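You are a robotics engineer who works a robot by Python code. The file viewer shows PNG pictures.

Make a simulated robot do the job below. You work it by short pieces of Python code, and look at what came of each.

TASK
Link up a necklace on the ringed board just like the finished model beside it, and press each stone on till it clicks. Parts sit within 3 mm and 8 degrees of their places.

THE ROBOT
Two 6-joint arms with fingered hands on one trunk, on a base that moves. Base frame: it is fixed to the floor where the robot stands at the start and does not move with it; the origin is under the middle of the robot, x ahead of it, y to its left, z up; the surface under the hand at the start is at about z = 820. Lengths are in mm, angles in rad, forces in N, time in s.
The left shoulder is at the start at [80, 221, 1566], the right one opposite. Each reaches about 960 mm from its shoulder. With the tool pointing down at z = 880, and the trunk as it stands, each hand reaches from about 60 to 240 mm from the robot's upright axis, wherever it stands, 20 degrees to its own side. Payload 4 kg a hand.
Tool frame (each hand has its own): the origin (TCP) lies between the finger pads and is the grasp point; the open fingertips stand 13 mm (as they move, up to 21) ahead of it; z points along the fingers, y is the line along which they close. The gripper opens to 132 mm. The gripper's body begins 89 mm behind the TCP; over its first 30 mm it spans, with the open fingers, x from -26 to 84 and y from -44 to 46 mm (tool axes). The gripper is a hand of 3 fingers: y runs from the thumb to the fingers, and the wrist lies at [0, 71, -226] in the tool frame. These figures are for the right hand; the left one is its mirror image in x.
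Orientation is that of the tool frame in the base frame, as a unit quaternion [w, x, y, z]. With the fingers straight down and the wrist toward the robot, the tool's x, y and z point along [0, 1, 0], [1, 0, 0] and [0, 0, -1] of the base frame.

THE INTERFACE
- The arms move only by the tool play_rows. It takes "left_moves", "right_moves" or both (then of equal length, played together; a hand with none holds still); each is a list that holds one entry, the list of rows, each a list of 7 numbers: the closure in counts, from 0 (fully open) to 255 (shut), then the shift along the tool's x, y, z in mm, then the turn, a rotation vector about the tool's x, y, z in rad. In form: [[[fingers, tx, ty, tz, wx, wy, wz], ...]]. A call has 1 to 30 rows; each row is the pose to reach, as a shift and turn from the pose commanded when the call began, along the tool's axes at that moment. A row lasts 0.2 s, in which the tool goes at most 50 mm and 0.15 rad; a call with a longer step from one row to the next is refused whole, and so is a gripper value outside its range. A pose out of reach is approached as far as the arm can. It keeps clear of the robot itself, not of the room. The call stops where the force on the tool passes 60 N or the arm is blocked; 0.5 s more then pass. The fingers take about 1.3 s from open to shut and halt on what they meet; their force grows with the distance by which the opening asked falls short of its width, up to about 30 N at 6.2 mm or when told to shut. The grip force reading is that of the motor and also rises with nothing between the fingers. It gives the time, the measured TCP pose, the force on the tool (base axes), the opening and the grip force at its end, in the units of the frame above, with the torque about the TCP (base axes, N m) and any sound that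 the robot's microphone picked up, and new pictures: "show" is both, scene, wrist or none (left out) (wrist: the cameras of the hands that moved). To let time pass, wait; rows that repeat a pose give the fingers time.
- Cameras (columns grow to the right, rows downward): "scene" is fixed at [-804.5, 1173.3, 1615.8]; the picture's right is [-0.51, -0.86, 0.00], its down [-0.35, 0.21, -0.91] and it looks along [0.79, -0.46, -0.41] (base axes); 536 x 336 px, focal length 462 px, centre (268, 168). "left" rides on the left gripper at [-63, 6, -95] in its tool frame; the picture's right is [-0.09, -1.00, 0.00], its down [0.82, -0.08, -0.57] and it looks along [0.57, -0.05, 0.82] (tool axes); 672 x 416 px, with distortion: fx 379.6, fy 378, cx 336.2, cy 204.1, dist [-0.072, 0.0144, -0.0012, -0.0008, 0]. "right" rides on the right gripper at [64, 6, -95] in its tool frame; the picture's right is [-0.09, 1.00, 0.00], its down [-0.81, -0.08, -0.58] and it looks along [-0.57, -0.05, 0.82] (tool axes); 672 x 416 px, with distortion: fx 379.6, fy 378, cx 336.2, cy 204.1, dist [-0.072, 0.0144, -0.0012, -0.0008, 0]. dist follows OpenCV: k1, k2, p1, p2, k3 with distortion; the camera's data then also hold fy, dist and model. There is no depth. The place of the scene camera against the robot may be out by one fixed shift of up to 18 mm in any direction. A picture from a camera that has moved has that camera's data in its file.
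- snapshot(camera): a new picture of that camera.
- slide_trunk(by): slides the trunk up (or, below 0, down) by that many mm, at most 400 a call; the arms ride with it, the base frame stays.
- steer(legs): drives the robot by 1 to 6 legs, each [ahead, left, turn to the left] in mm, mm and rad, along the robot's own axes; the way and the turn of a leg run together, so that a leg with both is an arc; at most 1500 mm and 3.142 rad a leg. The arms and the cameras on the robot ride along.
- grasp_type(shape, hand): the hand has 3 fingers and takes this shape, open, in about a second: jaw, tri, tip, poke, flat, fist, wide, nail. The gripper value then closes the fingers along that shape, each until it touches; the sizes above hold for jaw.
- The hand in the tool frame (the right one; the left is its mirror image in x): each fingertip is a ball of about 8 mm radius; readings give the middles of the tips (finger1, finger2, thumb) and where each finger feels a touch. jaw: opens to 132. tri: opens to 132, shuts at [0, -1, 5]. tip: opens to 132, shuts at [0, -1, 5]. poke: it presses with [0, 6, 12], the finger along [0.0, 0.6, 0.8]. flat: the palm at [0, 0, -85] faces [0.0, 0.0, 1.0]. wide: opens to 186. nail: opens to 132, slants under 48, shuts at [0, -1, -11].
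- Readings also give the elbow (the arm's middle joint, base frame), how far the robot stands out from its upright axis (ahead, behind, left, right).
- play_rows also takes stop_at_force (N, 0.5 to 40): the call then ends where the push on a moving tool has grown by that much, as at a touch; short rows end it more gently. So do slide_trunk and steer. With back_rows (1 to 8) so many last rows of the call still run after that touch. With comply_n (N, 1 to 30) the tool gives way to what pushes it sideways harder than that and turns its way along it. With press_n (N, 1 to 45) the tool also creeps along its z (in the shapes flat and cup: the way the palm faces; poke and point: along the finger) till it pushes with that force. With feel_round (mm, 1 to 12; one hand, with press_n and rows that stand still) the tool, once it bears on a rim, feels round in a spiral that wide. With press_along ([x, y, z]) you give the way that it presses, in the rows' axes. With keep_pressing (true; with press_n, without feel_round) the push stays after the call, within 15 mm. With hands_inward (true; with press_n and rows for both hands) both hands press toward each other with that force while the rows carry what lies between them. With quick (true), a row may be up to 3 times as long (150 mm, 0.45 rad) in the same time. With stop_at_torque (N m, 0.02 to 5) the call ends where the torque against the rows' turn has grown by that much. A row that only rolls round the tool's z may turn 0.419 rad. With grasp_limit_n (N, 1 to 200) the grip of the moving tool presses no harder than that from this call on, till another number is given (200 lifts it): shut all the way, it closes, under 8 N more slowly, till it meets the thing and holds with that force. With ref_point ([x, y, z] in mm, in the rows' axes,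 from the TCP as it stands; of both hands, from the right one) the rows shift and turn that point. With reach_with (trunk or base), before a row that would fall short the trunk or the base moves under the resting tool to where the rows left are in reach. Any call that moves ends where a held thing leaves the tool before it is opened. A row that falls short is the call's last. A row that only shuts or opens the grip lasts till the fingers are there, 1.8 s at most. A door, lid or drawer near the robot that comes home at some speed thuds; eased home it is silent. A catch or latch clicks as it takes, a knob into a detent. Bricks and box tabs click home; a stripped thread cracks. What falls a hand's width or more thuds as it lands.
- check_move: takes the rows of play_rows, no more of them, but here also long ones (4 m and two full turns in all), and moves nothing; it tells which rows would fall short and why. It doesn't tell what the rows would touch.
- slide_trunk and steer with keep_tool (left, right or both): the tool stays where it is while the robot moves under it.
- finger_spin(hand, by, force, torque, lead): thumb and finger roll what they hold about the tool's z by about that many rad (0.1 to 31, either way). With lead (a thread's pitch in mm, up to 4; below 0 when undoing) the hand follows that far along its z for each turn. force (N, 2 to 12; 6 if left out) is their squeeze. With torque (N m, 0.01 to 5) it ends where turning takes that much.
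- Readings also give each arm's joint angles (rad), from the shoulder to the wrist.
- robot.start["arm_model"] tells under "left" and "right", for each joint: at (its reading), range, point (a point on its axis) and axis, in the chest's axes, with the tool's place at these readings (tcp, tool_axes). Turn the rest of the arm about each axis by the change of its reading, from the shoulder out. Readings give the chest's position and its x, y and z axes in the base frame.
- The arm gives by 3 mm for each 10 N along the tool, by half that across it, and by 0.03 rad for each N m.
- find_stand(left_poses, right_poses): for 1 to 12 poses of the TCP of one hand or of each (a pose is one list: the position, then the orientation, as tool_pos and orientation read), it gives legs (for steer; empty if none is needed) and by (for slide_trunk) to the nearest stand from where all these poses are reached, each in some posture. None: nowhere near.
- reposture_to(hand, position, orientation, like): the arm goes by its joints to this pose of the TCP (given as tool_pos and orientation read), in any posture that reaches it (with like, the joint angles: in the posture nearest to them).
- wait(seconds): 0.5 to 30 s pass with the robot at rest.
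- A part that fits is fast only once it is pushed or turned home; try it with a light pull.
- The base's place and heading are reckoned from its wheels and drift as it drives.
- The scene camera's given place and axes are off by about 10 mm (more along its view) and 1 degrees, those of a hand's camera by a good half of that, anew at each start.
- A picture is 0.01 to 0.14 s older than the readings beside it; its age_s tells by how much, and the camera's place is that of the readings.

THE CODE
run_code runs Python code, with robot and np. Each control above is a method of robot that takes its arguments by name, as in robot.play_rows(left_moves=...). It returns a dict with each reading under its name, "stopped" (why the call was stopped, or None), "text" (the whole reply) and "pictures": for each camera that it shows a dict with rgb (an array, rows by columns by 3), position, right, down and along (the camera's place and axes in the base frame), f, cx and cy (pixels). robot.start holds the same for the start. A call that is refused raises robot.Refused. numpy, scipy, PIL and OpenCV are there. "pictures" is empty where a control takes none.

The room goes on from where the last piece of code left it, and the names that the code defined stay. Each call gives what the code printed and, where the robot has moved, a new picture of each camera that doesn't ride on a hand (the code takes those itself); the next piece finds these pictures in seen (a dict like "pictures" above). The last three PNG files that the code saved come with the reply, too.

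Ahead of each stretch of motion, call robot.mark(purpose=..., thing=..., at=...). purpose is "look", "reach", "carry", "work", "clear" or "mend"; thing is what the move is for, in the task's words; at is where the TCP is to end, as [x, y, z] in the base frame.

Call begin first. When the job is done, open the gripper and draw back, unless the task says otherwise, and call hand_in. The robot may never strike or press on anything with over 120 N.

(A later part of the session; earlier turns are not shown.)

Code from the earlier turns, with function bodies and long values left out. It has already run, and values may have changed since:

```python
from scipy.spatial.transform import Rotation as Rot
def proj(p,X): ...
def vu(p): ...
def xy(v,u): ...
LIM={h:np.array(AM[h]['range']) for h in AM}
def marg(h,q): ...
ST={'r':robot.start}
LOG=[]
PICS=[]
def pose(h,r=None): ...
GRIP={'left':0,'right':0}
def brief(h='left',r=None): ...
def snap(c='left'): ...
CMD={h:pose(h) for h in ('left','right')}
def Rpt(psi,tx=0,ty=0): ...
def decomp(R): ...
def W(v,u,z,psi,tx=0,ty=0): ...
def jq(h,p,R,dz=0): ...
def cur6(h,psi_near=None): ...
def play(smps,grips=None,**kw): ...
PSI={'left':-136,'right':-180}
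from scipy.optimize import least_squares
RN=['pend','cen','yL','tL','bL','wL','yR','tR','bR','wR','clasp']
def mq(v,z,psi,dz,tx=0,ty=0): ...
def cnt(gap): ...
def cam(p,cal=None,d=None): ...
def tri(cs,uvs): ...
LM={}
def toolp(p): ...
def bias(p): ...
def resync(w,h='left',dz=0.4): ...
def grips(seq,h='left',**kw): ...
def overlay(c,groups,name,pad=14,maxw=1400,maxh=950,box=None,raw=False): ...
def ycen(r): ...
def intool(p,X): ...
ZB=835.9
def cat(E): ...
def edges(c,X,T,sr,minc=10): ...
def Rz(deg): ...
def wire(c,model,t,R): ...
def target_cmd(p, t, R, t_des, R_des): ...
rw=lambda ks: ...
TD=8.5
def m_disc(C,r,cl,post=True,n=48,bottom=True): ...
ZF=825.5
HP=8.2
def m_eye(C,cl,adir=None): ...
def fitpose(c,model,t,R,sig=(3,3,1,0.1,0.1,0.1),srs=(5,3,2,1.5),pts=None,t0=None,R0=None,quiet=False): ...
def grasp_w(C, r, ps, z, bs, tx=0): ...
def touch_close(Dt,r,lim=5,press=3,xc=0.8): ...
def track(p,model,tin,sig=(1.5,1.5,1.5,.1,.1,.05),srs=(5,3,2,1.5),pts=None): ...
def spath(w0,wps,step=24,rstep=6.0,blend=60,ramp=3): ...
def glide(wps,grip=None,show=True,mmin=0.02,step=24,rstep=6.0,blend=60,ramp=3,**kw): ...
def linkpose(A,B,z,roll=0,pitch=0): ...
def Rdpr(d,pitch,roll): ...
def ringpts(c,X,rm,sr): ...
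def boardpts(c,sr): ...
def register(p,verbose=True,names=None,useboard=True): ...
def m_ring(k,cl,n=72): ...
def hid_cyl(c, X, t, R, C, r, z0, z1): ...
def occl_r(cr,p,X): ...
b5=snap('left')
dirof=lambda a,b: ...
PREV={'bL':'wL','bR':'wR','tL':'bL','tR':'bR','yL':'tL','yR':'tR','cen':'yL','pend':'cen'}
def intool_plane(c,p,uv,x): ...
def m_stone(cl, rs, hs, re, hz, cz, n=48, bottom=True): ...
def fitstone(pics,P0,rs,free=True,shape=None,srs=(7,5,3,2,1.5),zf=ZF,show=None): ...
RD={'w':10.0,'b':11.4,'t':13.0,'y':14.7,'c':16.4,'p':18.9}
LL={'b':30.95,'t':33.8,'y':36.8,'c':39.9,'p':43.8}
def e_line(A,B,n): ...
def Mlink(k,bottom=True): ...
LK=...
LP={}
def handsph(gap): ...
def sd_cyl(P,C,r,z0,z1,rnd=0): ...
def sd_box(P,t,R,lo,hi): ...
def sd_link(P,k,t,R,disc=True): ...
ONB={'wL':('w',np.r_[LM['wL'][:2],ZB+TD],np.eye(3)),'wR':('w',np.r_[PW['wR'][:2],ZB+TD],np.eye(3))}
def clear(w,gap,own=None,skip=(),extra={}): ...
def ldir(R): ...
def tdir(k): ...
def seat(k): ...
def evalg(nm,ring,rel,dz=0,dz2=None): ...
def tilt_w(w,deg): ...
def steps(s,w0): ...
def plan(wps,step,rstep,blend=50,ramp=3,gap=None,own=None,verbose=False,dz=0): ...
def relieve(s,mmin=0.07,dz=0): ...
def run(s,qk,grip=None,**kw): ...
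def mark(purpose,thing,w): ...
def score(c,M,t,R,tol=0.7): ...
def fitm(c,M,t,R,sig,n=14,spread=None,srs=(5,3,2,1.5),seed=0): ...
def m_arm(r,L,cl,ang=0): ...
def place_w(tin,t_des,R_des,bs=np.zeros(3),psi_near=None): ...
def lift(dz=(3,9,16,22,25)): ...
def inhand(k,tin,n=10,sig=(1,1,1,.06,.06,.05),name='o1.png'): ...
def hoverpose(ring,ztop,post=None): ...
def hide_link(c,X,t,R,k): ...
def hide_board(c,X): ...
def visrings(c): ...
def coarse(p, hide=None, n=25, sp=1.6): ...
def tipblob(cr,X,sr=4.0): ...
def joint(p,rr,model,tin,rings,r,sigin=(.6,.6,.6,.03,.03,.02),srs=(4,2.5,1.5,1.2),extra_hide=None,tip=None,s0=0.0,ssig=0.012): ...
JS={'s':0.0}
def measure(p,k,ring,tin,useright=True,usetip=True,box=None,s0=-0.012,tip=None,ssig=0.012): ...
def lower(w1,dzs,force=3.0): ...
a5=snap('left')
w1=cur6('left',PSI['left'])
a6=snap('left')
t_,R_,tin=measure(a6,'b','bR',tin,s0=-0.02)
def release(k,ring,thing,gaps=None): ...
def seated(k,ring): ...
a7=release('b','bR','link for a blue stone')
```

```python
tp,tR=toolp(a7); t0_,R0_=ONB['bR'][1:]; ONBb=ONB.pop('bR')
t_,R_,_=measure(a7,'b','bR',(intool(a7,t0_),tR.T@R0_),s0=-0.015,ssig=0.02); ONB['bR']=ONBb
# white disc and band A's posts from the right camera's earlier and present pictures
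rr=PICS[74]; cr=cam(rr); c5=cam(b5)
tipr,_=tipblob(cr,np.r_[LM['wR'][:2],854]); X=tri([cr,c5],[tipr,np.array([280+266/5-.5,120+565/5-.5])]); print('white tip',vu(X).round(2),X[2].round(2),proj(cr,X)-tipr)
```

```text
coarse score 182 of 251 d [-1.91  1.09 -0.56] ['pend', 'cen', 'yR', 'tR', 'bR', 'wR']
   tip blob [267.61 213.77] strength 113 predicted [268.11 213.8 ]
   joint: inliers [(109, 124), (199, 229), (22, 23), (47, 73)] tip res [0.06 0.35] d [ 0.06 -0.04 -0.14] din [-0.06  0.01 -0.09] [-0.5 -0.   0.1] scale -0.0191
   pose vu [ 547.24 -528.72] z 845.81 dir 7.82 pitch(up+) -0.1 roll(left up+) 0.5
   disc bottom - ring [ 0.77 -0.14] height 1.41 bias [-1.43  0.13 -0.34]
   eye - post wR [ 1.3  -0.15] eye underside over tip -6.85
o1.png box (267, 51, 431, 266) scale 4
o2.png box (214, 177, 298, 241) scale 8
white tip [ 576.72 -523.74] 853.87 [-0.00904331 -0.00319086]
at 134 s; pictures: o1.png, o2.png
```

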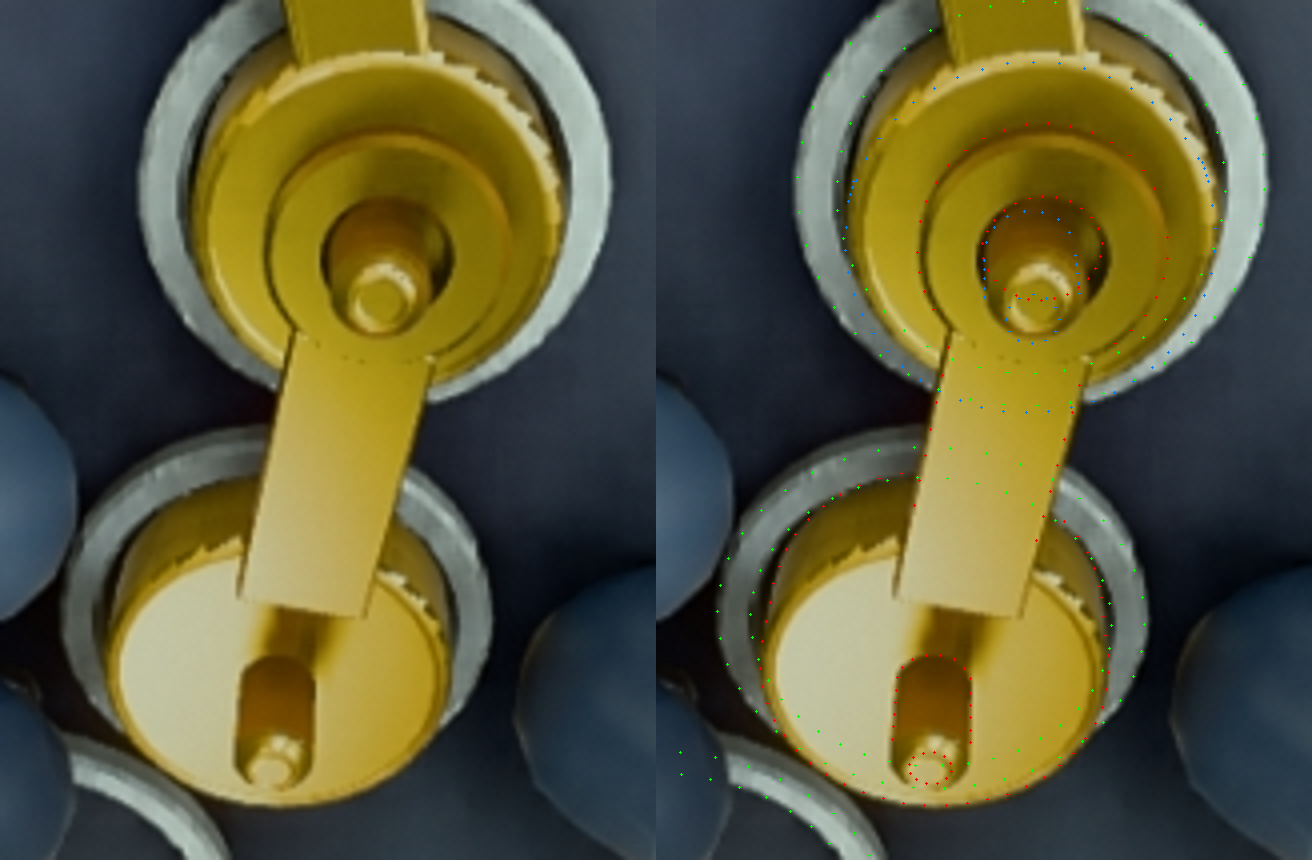

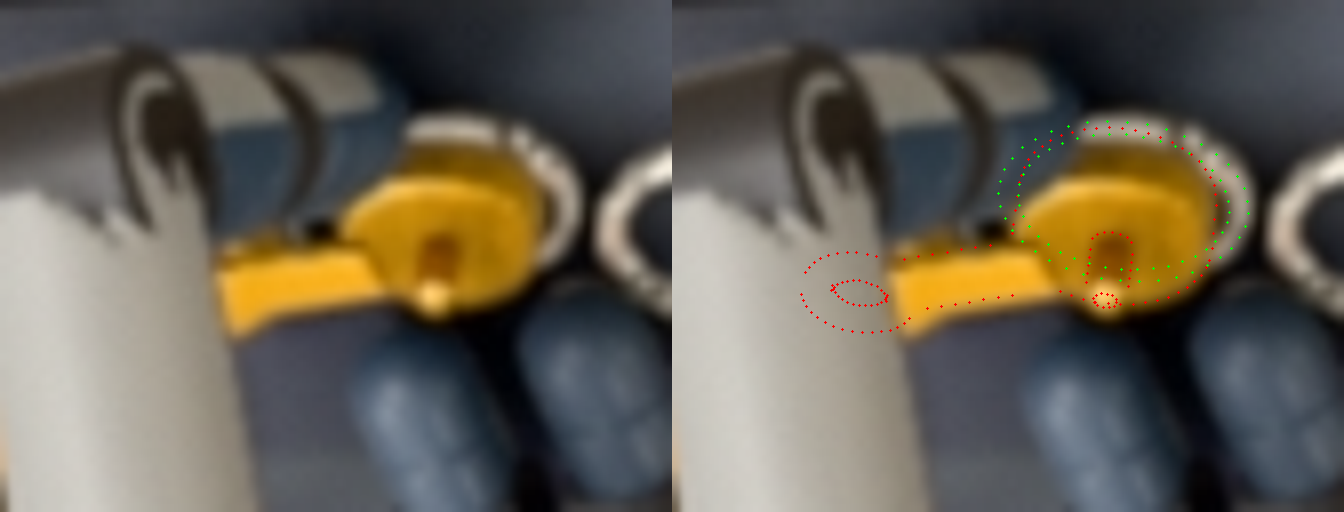

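```python
ZT=845.7; ZS=ZT-TD; SC=0.983
ONB['bR']=('b',np.r_[t_[:2],ZT],Rz(7.8)); ONB['wR']=('w',np.r_[xy(576.9,-523.9),ZT],np.eye(3)); ONB['wL']=('w',np.r_[LM['wL'][:2],ZT],np.eye(3))
_Mlink=Mlink
def Mlink(k,bottom=True):
    M=_Mlink(k,bottom)
    def M2(cl): X,T=M(cl/SC); return X*SC,T
    return M2
def seat(k): return (np.r_[LM[k][:2],ZT],Rz(tdir(k)))
def touch_close(Dt,r,lim=5,press=3,xc=0.0,yc=None,dpsi=0,top=11.6):
    w1=cur6('left',PSI['left']); w1[:2]+=(CMD['left'][1]@np.array([Dt[0]-xc,Dt[1]-(ycen(r)-1.0 if yc is None else yc),0]))[:2]; w1[3]+=dpsi
    drop=Dt[2]+top   # way down till the thumb's nail meets the floor
    dd=[d for d in np.r_[drop*0.3,drop-5,drop-2.2,drop-0.6+1.1*np.arange(6)] if d>0.5]
    s=np.array([w1]*len(dd)); s[:,2]-=dd; zb=pose('left')[0][2]-CMD['left'][0][2]
    r_=play({'left':s},stop_at_force=3.0); PSI['left']=w1[3]; resync(w1,dz=-zb-0.3); brief()
    keep=CMD['left']
    r_=grips([GRIP['left']]+[255]*4,grasp_limit_n=lim,press_n=press); brief(); print(r_['left_fingertips'])
    CMD['left']=(keep[0]+[0,0,-1.2],keep[1])
def measure(p,k,ring,tin,useright=True,usetip=True,box=None,s0=0.0,tip=None,ssig=0.008):
    hide=lambda c,X,p_:hide_link(c,X,toolp(p_)[0]+toolp(p_)[1]@tin[0],toolp(p_)[1]@tin[1],k)
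    ks=coarse(p,hide,n=12); rr=None
    if useright:
        rr=snap('right'); register(rr,useboard=False,verbose=False); tp,tR=toolp(p); oc=cam(p)['position']; X=oc+(tp+tR@(tin[0]+tin[1]@[0,0,HP])-oc)*(1+s0)
        if usetip and tip is None:
            if occl_r(cam(rr),p,X[None])[0]: print('   tip hidden from the right')
            else:
                tip,st=tipblob(cam(rr),X); print('   tip blob',tip.round(2),'strength %.0f'%st,'predicted',proj(cam(rr),X).round(2))
                if not st>35 or np.linalg.norm(tip-proj(cam(rr),X))>2.6: tip=None; print('   not used')
    t,R,o=joint(p,rr,Mlink(k),tin,ks,RD[k],sigin=(.4,.4,.4,.03,.03,.015),srs=(2,1.5,1.2),extra_hide=lambda c,X,t,R:hide_link(c,X,t,R,k)|hide_board(c,X),tip=tip,s0=s0,ssig=ssig)
    bot=t+R@[0,0,-TD]; print('   disc bottom - ring',vu(bot-LM[ring]).round(2),'over seat %.2f'%(bot[2]-ZS),'bias',vu(bias(p)[0]).round(2),bias(p)[0][2].round(2)); c=cam(p); sc=1+JS['s']; G=[t+(wire(c,Mlink(k),t,R)-t)*sc,rw(ks)]; GP=[]
    for a,pk in (zip((74.5,-74.5),('yL','yR')) if k=='c' else [(0,PREV[ring])]):
        E=t+R@Rot.from_euler('z',a,degrees=True).as_matrix()@[LL[k]*sc*SC,0,0]; kk,P,_=ONB[pk]
        Mp=lambda cl:(lambda X,T:(X*SC,T))(*cat(m_disc([0,0],RD[kk],cl/SC,bottom=False)))
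        print('   eye - post',pk,vu(E-P).round(2),'eye underside over tip %.2f'%(E[2]-P[2]-HP)); GP+=[wire(c,Mp,P,np.eye(3))]
    G.append(np.vstack(GP)); al=proj(c,np.vstack([G[0],G[2]])); box=box or (max(0,int(al[:,0].min())-25),max(0,int(al[:,1].min())-15),min(672,int(al[:,0].max())+25),min(416,int(al[:,1].max())+15))
    overlay(c,G,'o1.png',box=box,raw=True,maxw=1500)
    if useright:
        cr=cam(rr); uv=[int(x) for x in proj(cr,t+R@[12,0,0])]; overlay(cr,[wire(cr,Mlink(k),t,R),rw([ring])],'o2.png',box=(uv[0]-42,uv[1]-32,uv[0]+42,uv[1]+32),raw=True,maxw=1100)
    return t,R,o
def seated(k,ring):
    p=snap('left'); t,R=seat(ring); ks=coarse(p,lambda c,X,p_:hide_link(c,X,t,R,k),n=12); c=cam(p); M=Mlink(k,bottom=False)
    t,R=fitm(c,M,t,R,sig=(.8,.8,.8,.06,.06,.03),n=10); print('   disc - ring',vu(t-LM[ring]).round(2),'top over seat %.2f'%(t[2]-ZT))
    G=[wire(c,M,t,R),rw(ks)]; al=proj(c,G[0]); overlay(c,G,'o1.png',box=(max(0,int(al[:,0].min())-25),max(0,int(al[:,1].min())-25),min(672,int(al[:,0].max())+25),min(416,int(al[:,1].max())+15)),raw=True,maxw=1500)
    t2,R2=fitm(c,M,np.r_[t[:2],ZT],Rz(ldir(R)),sig=(.8,.8,.02,.001,.001,.03),n=5); ONB[ring]=(k,t2,R2)
    rr=snap('right'); register(rr,useboard=False,verbose=False); cr=cam(rr); uv=[int(x) for x in proj(cr,t+R@[12,0,0])]; overlay(cr,[wire(cr,M,t2,R2),rw([ring])],'o2.png',box=(uv[0]-42,uv[1]-32,uv[0]+42,uv[1]+32),raw=True,maxw=1100)
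    return p
# refit the two close links and the blue stone in a nearer picture
for nm in ('l1','l2'):
    for i in (21,8):
        print(nm,i,end=''); fitm(cam(PICS[i]),Mlink(LK[nm][0]),*LP[nm],sig=(3,3,.3,.003,.003,.05),n=8)
t_,R_=LP['l2']
for rel in (72,75,78):
    for gap in (26,28,30):
        for dy in (0,1): 
            w=grasp_w(t_,11.4,ldir(R_)+rel,ZF-2.7,np.zeros(3)); w[:3]+=Rpt(w[3])@[0,dy,0]; print(rel,gap,dy,clear(w,gap,own='l2'),mq(vu(w),w[2],w[3],0))
```

```text
l1 21   score 98 of 147   pose vu [673.51 220.96] z 834.06 dir -115.17 pitch(up+) -0.0 roll(left up+) -0.0
l1 8   score 121 of 148   pose vu [673.33 220.99] z 833.99 dir -112.73 pitch(up+) 0.0 roll(left up+) -0.0
l2 21   score 111 of 149   pose vu [617.8  182.08] z 834.20 dir 116.22 pitch(up+) 0.0 roll(left up+) -0.0
l2 8   score 115 of 146   pose vu [617.69 181.85] z 833.94 dir 114.97 pitch(up+) 0.0 roll(left up+) 0.0
72 26 0 [('l1', -0.1), ('l2', 1.0), ('b1', 1.5)] (np.float64(0.22099656668171797), np.float64(2.780973433318282))
72 26 1 [('l1', 0.7), ('b1', 0.9), ('l2', 2.0)] (np.float64(0.2217962662107542), np.float64(2.780173733789246))
72 28 0 [('l1', -0.8), ('b1', 0.9), ('l2', 2.0)] (np.float64(0.22099656668171797), np.float64(2.780973433318282))
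72 28 1 [('l1', -0.1), ('b1', 0.4), ('l2', 2.9)] (np.float64(0.2217962662107542), np.float64(2.780173733789246))
72 30 0 [('l1', -1.4), ('b1', 0.4), ('l2', 2.9)] (np.float64(0.22099656668171797), np.float64(2.780973433318282))
72 30 1 [('l1', -0.8), ('b1', -0.1), ('l2', 3.9)] (np.float64(0.2217962662107542), np.float64(2.780173733789246))
75 26 0 [('l1', -0.1), ('l2', 1.9), ('b1', 2.5)] (np.float64(0.14991513079232277), np.float64(2.8520548692076773))
75 26 1 [('l1', 0.6), ('b1', 1.9), ('l2', 2.9)] (np.float64(0.15057090114768634), np.float64(2.8513990988523137))
75 28 0 [('l1', -0.8), ('b1', 1.9), ('l2', 2.9)] (np.float64(0.14991513079232277), np.float64(2.8520548692076773))
75 28 1 [('l1', -0.1), ('b1', 1.3), ('l2', 3.8)] (np.float64(0.15057090114768634), np.float64(2.8513990988523137))
75 30 0 [('l1', -1.5), ('b1', 1.3), ('l2', 3.8)] (np.float64(0.14991513079232277), np.float64(2.8520548692076773))
75 30 1 [('l1', -0.8), ('b1', 0.8), ('l2', 4.8)] (np.float64(0.15057090114768634), np.float64(2.8513990988523137))
78 26 0 [('l1', 0.0), ('l2', 2.8), ('b1', 3.7)] (np.float64(0.07755285349275987), np.float64(2.92441714650724))
78 26 1 [('l1', 0.8), ('b1', 3.1), ('l2', 3.7)] (np.float64(0.07805307641275228), np.float64(2.9239169235872478))
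78 28 0 [('l1', -0.7), ('b1', 3.1), ('l2', 3.7)] (np.float64(0.07755285349275987), np.float64(2.92441714650724))
78 28 1 [('l1', 0.0), ('b1', 2.5), ('l2', 4.7)] (np.float64(0.07805307641275228), np.float64(2.9239169235872478))
78 30 0 [('l1', -1.3), ('b1', 2.5), ('l2', 4.7)] (np.float64(0.07755285349275987), np.float64(2.92441714650724))
78 30 1 [('l1', -0.7), ('b1', 2.0), ('l2', 5.7)] (np.float64(0.07805307641275228), np.float64(2.9239169235872478))
at 134 s; pictures: none, as the robot has not moved
```

```python
def evalg(nm,ring,rel,dz=0,dz2=None,skip=()):
    k=LK[nm][0]; r=RD[k]; t,R=LP[nm]; ps=ldir(R)+rel; w=grasp_w(t,r,ps,ZF-2.7,np.zeros(3)); q=jq('left',w[:3],Rpt(ps),dz)
    t2,R2=seat(ring); ps2=tdir(ring)+rel; w2=grasp_w(t2,r,ps2,ZT-10.5,np.zeros(3)); q2=jq('left',w2[:3],Rpt(ps2),dz if dz2 is None else dz2); q3=jq('left',w2[:3]+[0,0,15],Rpt(ps2),dz if dz2 is None else dz2)
    ex={kk:(kk[0],*seat(kk)) for kk in RN if kk in PREV and (list(PREV).index(kk)//2<list(PREV).index(ring)//2 or kk=='cen' and ring=='pend')}
    f=lambda q:'--' if q is None else 'J7 %.2f m %.2f'%(q[6],marg('left',q))
    print(nm,ring,'rel',rel,'| pick psi %.0f'%ps,f(q),clear(w,2*r+7,own=nm,skip=skip)[:2],'closed',clear(w,2*r-4,own=nm,skip=skip)[:1],'| place psi %.0f'%ps2,f(q2),f(q3)[-5:],clear(w2,2*r+3,extra=ex)[:1])
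for rel in (70,75,80,90): evalg('l1','tR',rel)
for rel in (74,77): evalg('l2','bL',rel,skip=('l1',))
for rel in (-125,-135,-145): evalg('l4','tL',rel)
for rel in (-135,-145,-150,65,70): evalg('l5','yL',rel)
for rel in (-64,-68,-75,-120,-135): evalg('l6','yR',rel)
for rel in (0,10,20,30): evalg('c','cen',rel,skip=('l1','l2','l4'))
for rel in (90,100,110,120): evalg('p','pend',rel,dz=-70,dz2=-70,skip=('l4',))
```

```text
l1 tR rel 70 | pick psi -43 J7 -1.09 m 0.17 [('l1', 3.9), ('w1', 11.0)] closed [('l1', -1.3)] | place psi 53 J7 1.67 m 0.18  0.22 [('BbR', 1.0)]
l1 tR rel 75 | pick psi -38 J7 -1.02 m 0.14 [('l1', 5.5), ('rim', 10.3)] closed [('l1', 0.2)] | place psi 58 J7 1.75 m 0.21  0.24 [('BbR', 3.0)]
l1 tR rel 80 | pick psi -33 J7 -0.94 m 0.11 [('l1', 7.0), ('rim', 9.3)] closed [('l1', 1.5)] | place psi 63 J7 1.84 m 0.23  0.26 [('BbR', 5.0)]
l1 tR rel 90 | pick psi -23 J7 -0.78 m 0.05 [('rim', 8.1), ('l1', 9.5)] closed [('l1', 4.0)] | place psi 73 J7 2.03 m 0.27  0.30 [('BbR', 8.9)]
l2 bL rel 74 | pick psi 189 J7 2.83 m 0.17 [('b1', 1.0), ('l2', 3.4)] closed [('l2', -1.8)] | place psi 67 J7 1.84 m 0.47  0.49 [('BwL', 1.1)]
l2 bL rel 77 | pick psi 192 J7 2.90 m 0.10 [('b1', 2.1), ('l2', 4.3)] closed [('l2', -1.0)] | place psi 70 J7 1.88 m 0.48  0.50 [('BwL', 2.3)]
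l4 tL rel -125 | pick psi -186 J7 2.00 m 0.22 [('l4', 11.0), ('rim', 15.8)] closed [('l4', 6.5)] | place psi -107 J7 -0.96 m 0.04  0.00 [('BbL', 9.4)]
l4 tL rel -135 | pick psi -196 J7 1.81 m 0.18 [('l4', 8.0), ('rim', 16.7)] closed [('l4', 4.1)] | place psi -117 J7 -1.12 m 0.12  0.08 [('BbL', 5.1)]
l4 tL rel -145 | pick psi -206 J7 1.62 m 0.12 [('l4', 4.4), ('rim', 18.4)] closed [('l4', 1.2)] | place psi -127 J7 -1.27 m 0.20  0.16 [('BbL', 0.8)]
l5 yL rel -135 | pick psi -42 J7 -1.65 m 0.37 [('rim', 0.2), ('t1', 4.0)] closed [('rim', 3.3)] | place psi -90 J7 -0.60 m -0.05 -0.10 [('BtL', 5.5)]
l5 yL rel -145 | pick psi -52 J7 -1.80 m 0.37 [('rim', 3.5), ('l6', 4.4)] closed [('l5', 2.1)] | place psi -100 J7 -0.77 m -0.01 -0.05 [('BtL', 1.0)]
l5 yL rel -150 | pick psi -57 J7 -1.87 m 0.36 [('l6', 2.1), ('l5', 3.2)] closed [('l5', 0.4)] | place psi -105 J7 -0.85 m 0.02 -0.03 [('BtL', -1.2)]
l5 yL rel 65 | pick psi 158 J7 1.55 m 0.10 [('rim', -5.1), ('t1', 3.6)] closed [('rim', -2.8)] | place psi 110 J7 2.80 m 0.20  0.19 [('BtL', 0.3)]
l5 yL rel 70 | pick psi 163 J7 1.62 m 0.10 [('rim', -5.1), ('t1', 0.7)] closed [('rim', -2.7)] | place psi 115 J7 2.92 m 0.08  0.07 [('BtL', 2.4)]
l6 yR rel -64 | pick psi -102 J7 -2.67 m 0.34 [('rim', 1.1), ('l5', 2.8)] closed [('l6', -0.9)] | place psi -108 -- -- [('BtR', 1.0)]
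l6 yR rel -68 | pick psi -106 J7 -2.76 m 0.24 [('rim', -0.5), ('l5', 3.6)] closed [('l6', 0.3)] | place psi -112 --  0.01 [('BtR', 2.7)]
l6 yR rel -75 | pick psi -113 J7 -2.93 m 0.08 [('rim', -2.7), ('l5', 5.6)] closed [('rim', -1.2)] | place psi -119 J7 -0.85 m -0.03  0.08 [('BtR', 5.6)]
l6 yR rel -120 | pick psi -158 J7 2.32 m 0.19 [('rim', -6.8), ('l6', 13.6)] closed [('rim', -4.5)] | place psi -164 J7 -1.62 m 0.29  0.32 [('BtR', 12.4)]
l6 yR rel -135 | pick psi -173 J7 2.06 m 0.16 [('rim', -5.8), ('l6', 9.1)] closed [('rim', -3.9)] | place psi -179 J7 -1.86 m 0.34  0.37 [('BtR', 5.5)]
c cen rel 0 | pick psi -137 J7 -2.83 m 0.17 [('c', 8.9), ('rim', 12.5)] closed [('c', 3.6)] | place psi 0 J7 0.98 m 0.15  0.11 [('ByR', 5.7)]
c cen rel 10 | pick psi -127 J7 -2.59 m 0.41 [('c', 5.8), ('rim', 16.7)] closed [('c', 0.9)] | place psi 10 J7 1.14 m 0.22  0.18 [('ByL', 2.4)]
c cen rel 20 | pick psi -117 J7 -2.37 m 0.43 [('c', 1.9), ('rim', 22.3)] closed [('c', -2.5)] | place psi 20 J7 1.29 m 0.29  0.25 [('ByL', -1.8)]
c cen rel 30 | pick psi -107 J7 -2.18 m 0.41 [('c', -2.4), ('rim', 29.0)] closed [('c', -6.3)] | place psi 30 J7 1.44 m 0.34  0.34 [('ByL', -5.3)]
p pend rel 90 | pick psi 170 J7 1.84 m 0.10 [('t2', -8.1), ('y2', 8.6)] closed [('t2', -6.8)] | place psi 90 J7 2.60 m 0.40  0.38 [('Bcen', 15.8)]
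p pend rel 100 | pick psi 180 J7 2.04 m 0.17 [('t2', -7.9), ('y2', 15.4)] closed [('t2', -6.7)] | place psi 100 J7 2.80 m 0.20  0.19 [('Bcen', 20.5)]
p pend rel 110 | pick psi 190 J7 2.25 m 0.21 [('t2', -3.4), ('p', 18.9)] closed [('t2', -3.1)] | place psi 110 J7 3.00 m -0.00 -0.01 [('ByR', 18.7)]
p pend rel 120 | pick psi 200 J7 2.47 m 0.24 [('t2', 3.3), ('p', 16.3)] closed [('t2', 2.9)] | place psi 120 J7 -3.07 m -0.07 -0.07 [('ByR', 13.0)]
at 134 s; pictures: none, as the robot has not moved
```

```python
def reach(nm,rel,psi_near,thing,via=None,gap=None,dz=0,zh=846,step=55,rstep=12,do=True,bs=np.array([-0.8,-1.6,-1.5]),ztop=886):
    k=LK[nm][0]; t,R=LP[nm]; ps=ldir(R)+rel; ps+=360*np.round((psi_near-ps)/360); gap=gap or 2*RD[k]+7
    wg=grasp_w(t,RD[k],ps,zh,bs); w0=cur6('left',PSI['left']); up=w0.copy(); up[2]=ztop; up[4:]=0; over=wg.copy(); over[2]=ztop
    s,m,qk=plan([up]+(via or [])+[over,wg],step=step,rstep=rstep,blend=35,ramp=4,gap=gap,own=nm,verbose=not do)
    if not do or m<0.03 or len(s)>30: print('NOT RUN'); return
    mark('reach',thing,np.r_[wg[:2],823]); g0=GRIP['left']; gs=np.interp(np.arange(len(s)),[3,8],[g0,cnt(gap)])
    run(s,qk,grip=gs,grasp_limit_n=20); return look_link(nm)
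def look_link(nm):
    k=LK[nm][0]; a=snap('left'); c=cam(a); t,R=fitm(c,Mlink(k),*LP[nm],sig=(3,3,.7,.003,.003,.06),n=20); Dt=intool(a,t); print('   in tool',Dt.round(2),'rel %.1f'%((decomp(toolp(a)[1])[0]-ldir(R)+180)%360-180),bias(a)[0].round(1))
    overlay(c,[wire(c,Mlink(k),t,R)],'o1.png',box=(100,10,572,400)); return a,t,R,Dt
o=reach('l1',78,-35,'link for a teal stone',via=[W(660,0,886,25)],step=52,do=False)
```

```text
tilt up to 36 deg
[ 549. -530.] [839. 104.  -2.   0.] [-0.38  0.64  0.    0.82  0.32 -0.85  2.63] 0.23
[ 549. -530.] [855. 104.  -1.   0.] [-0.38  0.61  0.    0.91  0.31 -0.9   2.65] 0.28
[ 552. -515.] [883. 101.  -0.   0.] [-0.36  0.55  0.    1.09  0.33 -1.01  2.61] 0.37
[ 562. -469.] [886.  95.   0.  -0.] [-0.28  0.47  0.    1.23  0.44 -1.14  2.43] 0.44
[ 572. -419.] [886.  87.   0.  -0.] [-0.19  0.4   0.    1.34  0.54 -1.27  2.24] 0.49
[ 582. -369.] [886.  80.   1.  -1.] [-0.09  0.34  0.    1.42  0.62 -1.41  2.06] 0.54
[ 593. -320.] [886.  72.   1.  -3.] [ 0.01  0.28  0.    1.51  0.69 -1.52  1.86] 0.48
[ 603. -270.] [886.  65.   2.  -9.] [ 0.12  0.2   0.    1.61  0.73 -1.61  1.63] 0.4
[ 614. -220.] [886.  58.  -1. -18.] [ 0.23  0.11  0.    1.7   0.74 -1.67  1.36] 0.34
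[ 624. -171.] [886.  50.  -7. -24.] [ 0.34  0.04  0.    1.77  0.71 -1.71  1.09] 0.29
[ 635. -121.] [886.  43. -15. -27.] [ 0.44  0.01  0.    1.82  0.63 -1.76  0.85] 0.25
[645. -71.] [886.  36. -23. -25.] [ 0.53 -0.    0.    1.83  0.52 -1.81  0.64] 0.2
[655. -22.] [886.  28. -29. -19.] [ 0.6   0.01  0.    1.83  0.38 -1.86  0.45] 0.15
[662.  28.] [886.  18. -34. -10.] [ 0.66  0.03  0.    1.81  0.2  -1.91  0.22] 0.1
[664.  71.] [886.   6. -36.   0.] [ 0.69  0.05  0.    1.8  -0.   -1.92 -0.02] 0.09
[667. 115.] [886.  -6. -34.  11.] [ 0.73  0.08  0.    1.77 -0.2  -1.9  -0.26] 0.11
[670. 158.] [886. -18. -29.  19.] [ 0.77  0.1   0.    1.72 -0.38 -1.84 -0.49] 0.17
[673. 199.] [886. -29. -14.  16.] [ 0.83  0.26  0.    1.54 -0.53 -1.93 -0.82] 0.08
[674. 222.] [867. -35.  -5.   8.] [ 0.87  0.39  0.    1.29 -0.59 -1.93 -0.99] 0.07
[674. 222.] [851. -35.  -3.   4.] [ 0.87  0.46  0.    1.14 -0.58 -1.93 -1.  ] 0.07
[674. 222.] [848. -35.   0.   0.] [ 0.87  0.53  0.    1.01 -0.58 -1.95 -1.02] 0.05
  audit: n 21 min margin 0.05 at 20 max joint step 0.32
   rows 21 margin 0.05 max step 51 mm 0.309 rad
   least clearance ('BbR', 4.7) at row 0
   over the model z>= 886.0
NOT RUN
at 134 s; pictures: none, as the robot has not moved
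```

```python
a,t_,R_,Dt=reach('l1',76,-35,'link for a teal stone',via=[W(665,40,886,10)],step=48,rstep=10)
```

```text
tilt up to 36 deg
   rows 23 margin 0.07 max step 46 mm 0.288 rad
   least clearance ('BbR', 4.6) at row 0
   over the model z>= 886.0
left t=139.4 pos [367.1 607.2 844.7] vu [673.8 222.3] psi -36.5 zax [ 0.  0. -1.] F [-0.4, 0.1, 0.9] gap 33.1 gf 0.1 stopped None
   score 112 of 146   pose vu [674.48 220.2 ] z 835.44 dir -116.86 pitch(up+) 0.0 roll(left up+) -0.0
   in tool [-0.24  2.16  9.53] rel 80.4 [-0.7 -0.8 -2.5]
o1.png box (100, 10, 572, 400) scale 2
at 139 s; pictures: scene, o1.png
```

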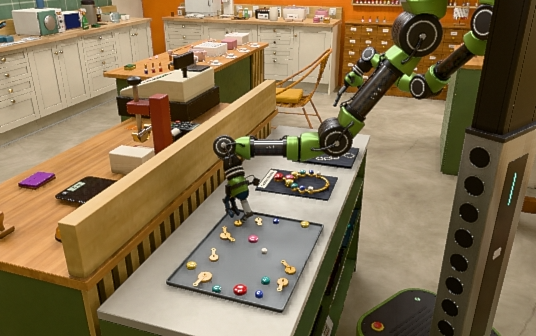

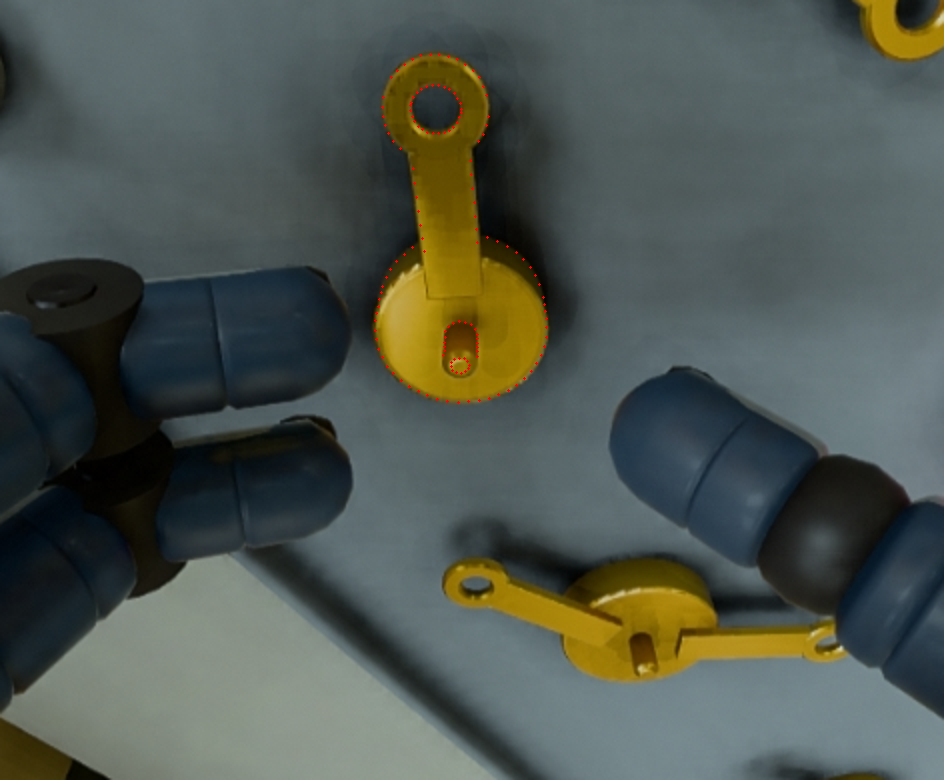

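```python
def fitdims(c,k,t,R,z):
    r0,L0=RD[k],LL[k]; x=np.r_[t[:2],np.radians(ldir(R)),r0*SC,L0*SC,1.0]; 
    oc=c['position']; x[:2]=(oc+(t-oc)*(z-oc[2])/(t[2]-oc[2]))[:2]
    def mod(x,keep=None):
        RD[k],LL[k]=x[3],x[4]; tt=np.r_[x[:2],z]; RR=Rz(np.degrees(x[2])); X,T=_Mlink(k)(RR.T@(oc-tt)); RD[k],LL[k]=r0,L0; X=X*[1,1,x[5]]; return tt+X@RR.T,T@RR.T
    for sr in (3,2,1.5,1.2):
        X0,T0=mod(x); q,nv,g=edges(c,X0,T0,sr,12)
        def f(x):
            X,_=mod(x)
            if len(X)!=len(X0): X=X[np.linalg.norm(X0[:,None]-X[None],axis=2).argmin(1)]
            e=((proj(c,X)-q)*nv).sum(1)[g]; return np.sign(e)*.6*np.sqrt(np.log1p((e/.6)**2))
        s=least_squares(f,x,x_scale=[1,1,.03,1,1,.1]); x=s.x
    print(k,'r %.2f L %.2f zscale %.3f'%tuple(x[3:]),'vu',vu(x).round(2),'med',np.median(np.abs(s.fun)).round(2)); return x
x=fitdims(cam(a),'t',t_,R_,834.0)
for i in range(len(PICS)):
    p=PICS[i]
    if p['cam']=='left' and i>74 and abs(vu(p['tp'])[1]-350)<5 and p['tp'][2]<846: print(i,p['tp'][2],end=' '); fitdims(cam(p),'b',np.r_[xy(591.8,349),833.3],Rz(8.5 if p['tp'][2]>840 else 11.4),834.0)
```

```text
t r 13.05 L 33.72 zscale 1.029 vu [674.99 220.92] med 0.26
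75 844.0 b r 11.27 L 30.04 zscale 1.031 vu [592.48 349.17] med 0.26
76 822.6 b r 11.12 L 30.39 zscale 1.030 vu [591.94 349.52] med 0.28
at 139 s; pictures: none, as the robot has not moved
```

```python
SC=0.99
def onray(a,t,z): oc=cam(a)['position']; return oc+(t-oc)*(z-oc[2])/(t[2]-oc[2])
def pick(nm,a,t,R,ring,thing,dpsi=0,yc=None,xc=0.0):
    k=LK[nm][0]; Dt=intool(a,onray(a,t,0.5*(t[2]+834))); Rin=Rot.from_euler('z',dpsi,degrees=True).as_matrix()@toolp(a)[1].T@R
    touch_close(Dt,RD[k],dpsi=dpsi,yc=yc,xc=xc); tin=(np.array([xc,ycen(RD[k])-1.5,-11.0]),Rin)
    tc=ST['r']['left_touch']; gap=ST['r']['left_finger_gap']
    if any(x is None or isinstance(x,str) for x in tc) or gap<2*RD[k]-12: print('DOUBTFUL GRIP',tc); return inhand(k,tin,n=20,sig=(1.5,1.5,1,.08,.08,.08))
    mark('carry',thing,np.r_[LM[ring][:2],837]); lift(); LP.pop(nm); return inhand(k,tin,n=20,sig=(1.5,1.5,1,.06,.06,.06))
print(ST['r']['left_touch'],[l for l in LOG[-12:] if l['left_touch']][0]['left_touch'])
a3,tin=pick('l1',a,t_,R_,'tR','link for a teal stone, eye onto the right blue post',dpsi=-2)
```

```text
Traceback (most recent call last):
  File "code116", line 10, in <module>
    print(ST['r']['left_touch'],[l for l in LOG[-12:] if l['left_touch']][0]['left_touch'])
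          ~~~~~~~^^^^^^^^^^^^^^
KeyError: 'left_touch'
at 139 s; pictures: none, as the robot has not moved
```

```python
def touches():
    l=[l for l in ST['r']['text'].split('\n') if l.startswith('left_touch')]
    return 0 if not l else l[0].count('[')-1
def pick(nm,a,t,R,ring,thing,dpsi=0,yc=None,xc=0.0):
    k=LK[nm][0]; Dt=intool(a,onray(a,t,0.5*(t[2]+834))); Rin=Rot.from_euler('z',dpsi,degrees=True).as_matrix()@toolp(a)[1].T@R
    touch_close(Dt,RD[k],dpsi=dpsi,yc=yc,xc=xc); tin=(np.array([xc,ycen(RD[k])-1.5,-11.0]),Rin)
    gap=ST['r']['left_finger_gap']
    if touches()<3 or gap<2*RD[k]-12: print('DOUBTFUL GRIP',touches()); return inhand(k,tin,n=20,sig=(1.5,1.5,1,.08,.08,.08))
    mark('carry',thing,np.r_[LM[ring][:2],837]); lift(); LP.pop(nm); return inhand(k,tin,n=20,sig=(1.5,1.5,1,.06,.06,.06))
a3,tin=pick('l1',a,t_,R_,'tR','link for a teal stone, eye onto the right blue post',dpsi=-2)
```

```text
left t=142.0 pos [368.1 605.7 823.4] vu [673.6 220.5] psi -38.6 zax [ 0.001 -0.001 -1.   ] F [0.1, -0.2, 2.4] gap 32.8 gf 0.0 stopped stopped in row 9 (left hand): the force on the tool changed by as much as was asked; the commanded pose now lies on the row's line, as far along as the tool got
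   >> left_touch: [-, -, [1.0, -24.9, -1.3]]
left t=143.9 pos [368.6 605.4 822.8] vu [673.8 219.9] psi -38.6 zax [ 0.003 -0.003 -1.   ] F [0.0, 0.8, 2.3] gap 19.3 gf 4.6 stopped None
   >> left_touch: [[-7.6, 11.7, -6.1], [7.6, 13.2, -7.8], [0.3, -12.1, -9.5]]
[[-12.0, 17.2, -11.2], [11.8, 18.1, -10.8], [0.0, -17.9, -12.0]]
left t=145.3 pos [368.8 604.4 845.9] vu [673.3 219. ] psi -38.6 zax [ 0.003 -0.003 -1.   ] F [-0.3, -0.3, 0.3] gap 18.9 gf 5.4 stopped None
   >> left_touch: [[-7.0, 12.0, -6.7], [8.4, 13.4, -7.4], [0.4, -10.2, -10.1]]
   score 88 of 145   pose vu [674.58 219.  ] z 857.30 dir -115.48 pitch(up+) -1.1 roll(left up+) -0.9
   in tool [  0.58   0.95 -11.09] turn vs before [ 1.2  1.  -1.5]
o1.png box (246, 32, 413, 288) scale 2
at 145 s; pictures: scene, o1.png
```

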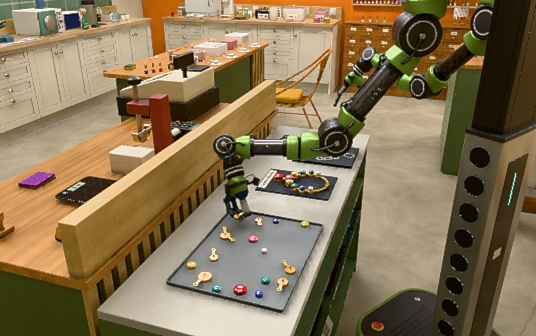

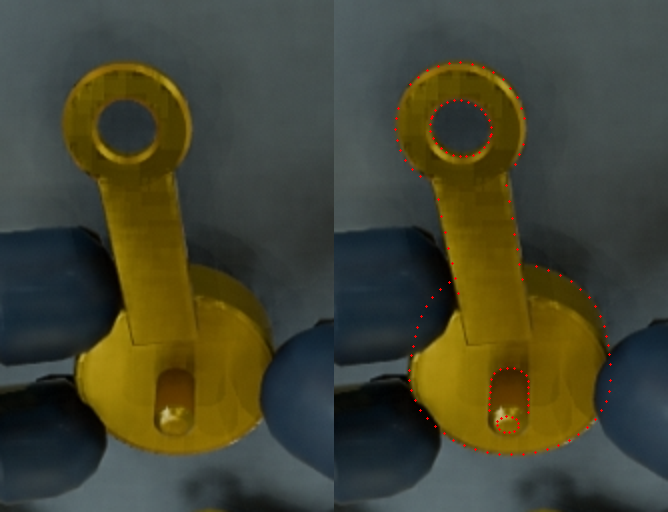

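```python
def relieve(s,mmin=0.05,dz=0,wid=7,sm=1.8):
    need=np.zeros(len(s))
    for i,w in enumerate(s):
        for deg in range(0,45,1):
            ww=tilt_w(w,deg); q=jq('left',ww[:3],Rpt(*ww[3:]),dz)
            if q is not None and q[5]-LIM['left'][5,0]>=mmin: need[i]=deg; break
    need[0]=need[-1]=0
    if need.max()==0: return s
    # smoothest lean that is never less than needed
    n=len(s); D=np.diff(np.eye(n+4),2,axis=0)[:,2:-2]; from scipy.optimize import lsq_linear
    ub=np.full(n,60.); ub[0]=ub[-1]=1e-3; prof=lsq_linear(np.vstack([D,0.03*np.eye(n)]),np.zeros(2*n+2),bounds=(need,ub)).x
    print('   tilt up to %.0f deg'%prof.max()); return np.array([tilt_w(w,p_) for w,p_ in zip(s,prof)])
BS=np.array([-1.6,-0.6,-0.8])
wh=place_w(tin,*hoverpose('tR',ZT+HP+5.5),bs=BS,psi_near=60); print(wh.round(1),vu(wh))
w0=cur6('left',PSI['left']); B=wh.copy(); B[2]=874; B[:2]+=xy(0,6)
for via in ([W(690,150,872,-42),W(690,-250,878,-20)],[W(680,170,872,-38),W(660,-150,878,-10)],[W(690,170,870,-45),W(700,-300,876,-35)],[W(700,170,865,-30),W(720,-50,874,20)]):
    s,m,qk=plan(via+[B,wh],step=34,rstep=7,blend=60,ramp=4,gap=19)
```

```text
[730.4 -59.3 849.1  60.   -1.3  -1. ] [ 516.08520831 -520.27748026]
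   tilt up to 31 deg
   rows 30 margin 0.06 max step 33 mm 0.133 rad
   least clearance ('BbR', 9.6) at row 29
   over the model z>= 875.0
   tilt up to 34 deg
   rows 28 margin 0.05 max step 33 mm 0.122 rad
   least clearance ('BbR', 9.6) at row 27
   over the model z>= 876.0
   tilt up to 29 deg
   rows 33 margin 0.05 max step 34 mm 0.131 rad
   least clearance ('BbR', 9.6) at row 32
   over the model z>= 873.0
   tilt up to 31 deg
   rows 29 margin 0.05 max step 33 mm 0.161 rad
   least clearance ('BbR', 9.6) at row 28
   over the model z>= 873.0
at 145 s; pictures: none, as the robot has not moved
```

```python
s,m,qk=plan([W(688,150,874,-42),W(685,-230,886,-18),B,wh],step=34,rstep=7,blend=60,ramp=4,gap=19)
if len(s)<=30 and m>0.03:
    run(s,qk); a4,tin=inhand('t',tin,name=None); t_,R_,tin=measure(a4,'t','tR',tin)
```

```text
tilt up to 33 deg
   rows 29 margin 0.06 max step 34 mm 0.136 rad
   least clearance ('BbR', 9.6) at row 28
   over the model z>= 880.0
left t=152.2 pos [731.5 -60.  848.2] vu [ 516.5 -521.5] psi 60.0 zax [ 0.014  0.025 -1.   ] F [-0.2, 0.4, -0.1] gap 18.0 gf 5.2 stopped None
   >> left_touch: [[-6.8, 9.8, -6.0], [8.4, 12.0, -7.4], [0.2, -10.1, -9.3]]
   score 81 of 146   pose vu [ 515.2  -521.36] z 858.98 dir -16.20 pitch(up+) 1.5 roll(left up+) 1.0
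   in tool [  0.34   0.54 -10.92] turn vs before [-1.4 -1.1 -0.6]
   coarse score 241 of 325 d [-1.32  2.1  -0.78] ['pend', 'cen', 'yL', 'tL', 'bL', 'yR', 'tR', 'bR', 'wR']
   tip blob [303.65 228.73] strength 107 predicted [303.56 229.65]
   joint: inliers [(87, 99), (253, 304), (8, 15), (80, 96)] tip res [0.16 0.51] d [-0.02  0.06 -0.14] din [-0.14 -0.04 -0.07] [-0.8 -0.4 -0.1] scale 0.0046
   pose vu [ 515.53 -518.06] z 857.87 dir -16.01 pitch(up+) 2.1 roll(left up+) 1.8
   disc bottom - ring [1.73 0.8 ] over seat 12.18 bias [-0.1   1.67] -1.87
   eye - post bR [0.58 1.39] eye underside over tip 5.19
o1.png box (247, 9, 410, 271) scale 3
o2.png box (248, 189, 332, 253) scale 6
at 152 s; pictures: scene, o1.png, o2.png
```

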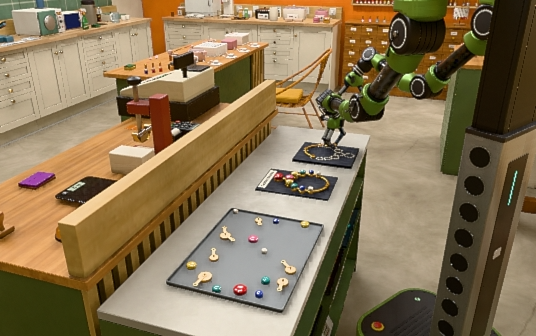

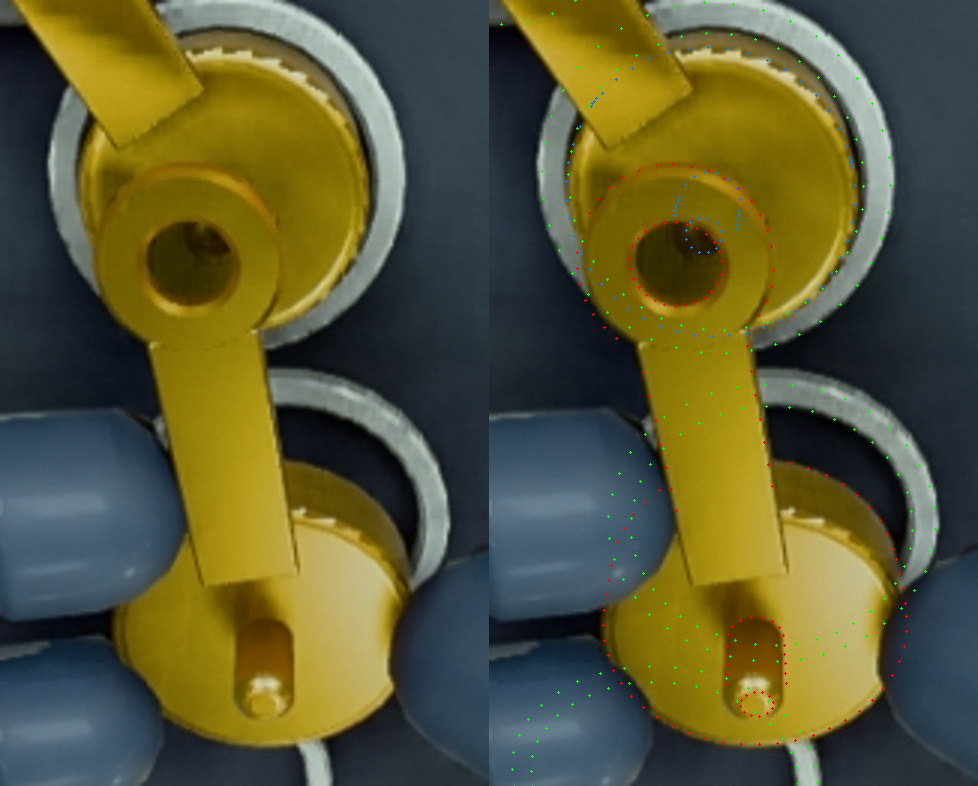

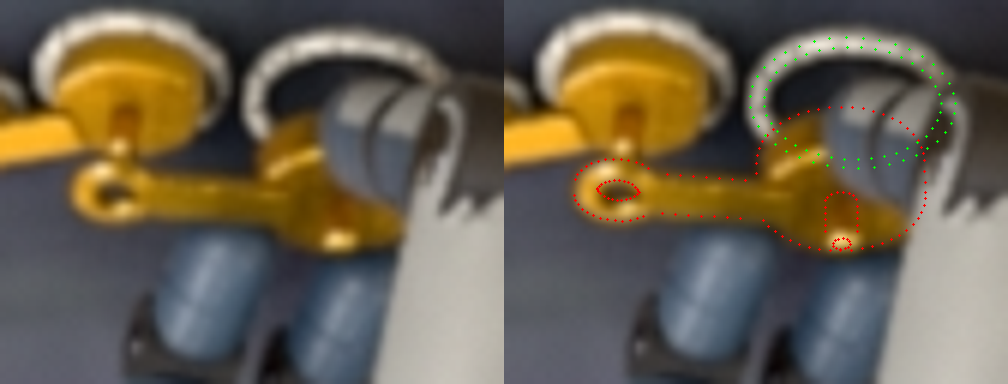

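```python
def aim(p,t,R,k,ring,level=1.0,pitch=-0.5):
    sc=SC*(1+JS['s'])
    if k=='c':
        A,B=ONB['yL'][1],ONB['yR'][1]; d=vu(A-B); dr=np.degrees(np.arctan2(d[1],d[0]))-90; mid=(A+B)/2-Rz(dr)@[LL[k]*sc*np.cos(np.radians(74.5)),0,0]; C=0.6*LM[ring]+0.4*mid
    else:
        P=ONB[PREV[ring]][1]; d=vu(P-LM[ring]); dr=np.degrees(np.arctan2(d[1],d[0])); C=LM[ring]+Rz(dr)@[np.clip(0.35*(np.linalg.norm(d)-LL[k]*sc),-.3,.3),0,0]
    p0,r0=np.degrees(np.arcsin(R[2,:2])); Rd=Rdpr(dr,p0+level*(pitch-p0),r0*(1-level)); bot=t+R@[0,0,-TD]
    return target_cmd(p,t,R,np.r_[C[:2],bot[2]]+Rd@[0,0,TD],Rd),bot[2]-ZS
print(CMD['left'][0],ST['r']['clock'])
w1,h=aim(a4,t_,R_,'t','tR'); print(vu(w1-cur6('left',PSI['left'])).round(2),w1.round(1),h)
D=h-3.0; lower(w1,np.array([0.3,0.15*D+0.5,0.42*D,0.68*D,0.88*D,D]))
a5=snap('left'); t_,R_,tin=measure(a5,'t','tR',tin,s0=0.003)
```

```text
[730.41905969 -59.33460999 849.10643886] 152.2
[-1.57 -0.93] [729.8 -61.1 849.1  59.1   1.1   1.1] 12.183603580146496
left t=154.0 pos [730.5 -62.9 838.5] vu [ 513.8 -523. ] psi 59.1 zax [-0.012 -0.019 -1.   ] F [0.4, -0.3, -0.3] gap 18.0 gf 5.5 stopped None
   >> left_touch: [[-7.0, 11.6, -5.5], [8.6, 11.4, -7.0], [0.5, -11.6, -9.3]]
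   coarse score 262 of 355 d [-1.62  1.64 -0.12] ['pend', 'cen', 'yL', 'tL', 'yR', 'tR', 'bR', 'wR']
   tip blob [305.07 220.38] strength 132 predicted [305.12 220.95]
   joint: inliers [(78, 90), (268, 331), (0, 5), (66, 92)] tip res [0.17 0.4 ] d [-0.02  0.05 -0.13] din [ 0.07 -0.02  0.04] [-0.  -0.1 -0. ] scale 0.0038
   pose vu [ 513.83 -519.25] z 849.36 dir -17.01 pitch(up+) -0.3 roll(left up+) 0.1
   disc bottom - ring [-0.37 -0.52] over seat 3.66 bias [-0.75  1.25] -1.23
   eye - post bR [-1.28 -0.35] eye underside over tip -4.73
o1.png box (226, 12, 410, 271) scale 3
o2.png box (250, 180, 334, 244) scale 6
at 154 s; pictures: scene, o1.png, o2.png
```

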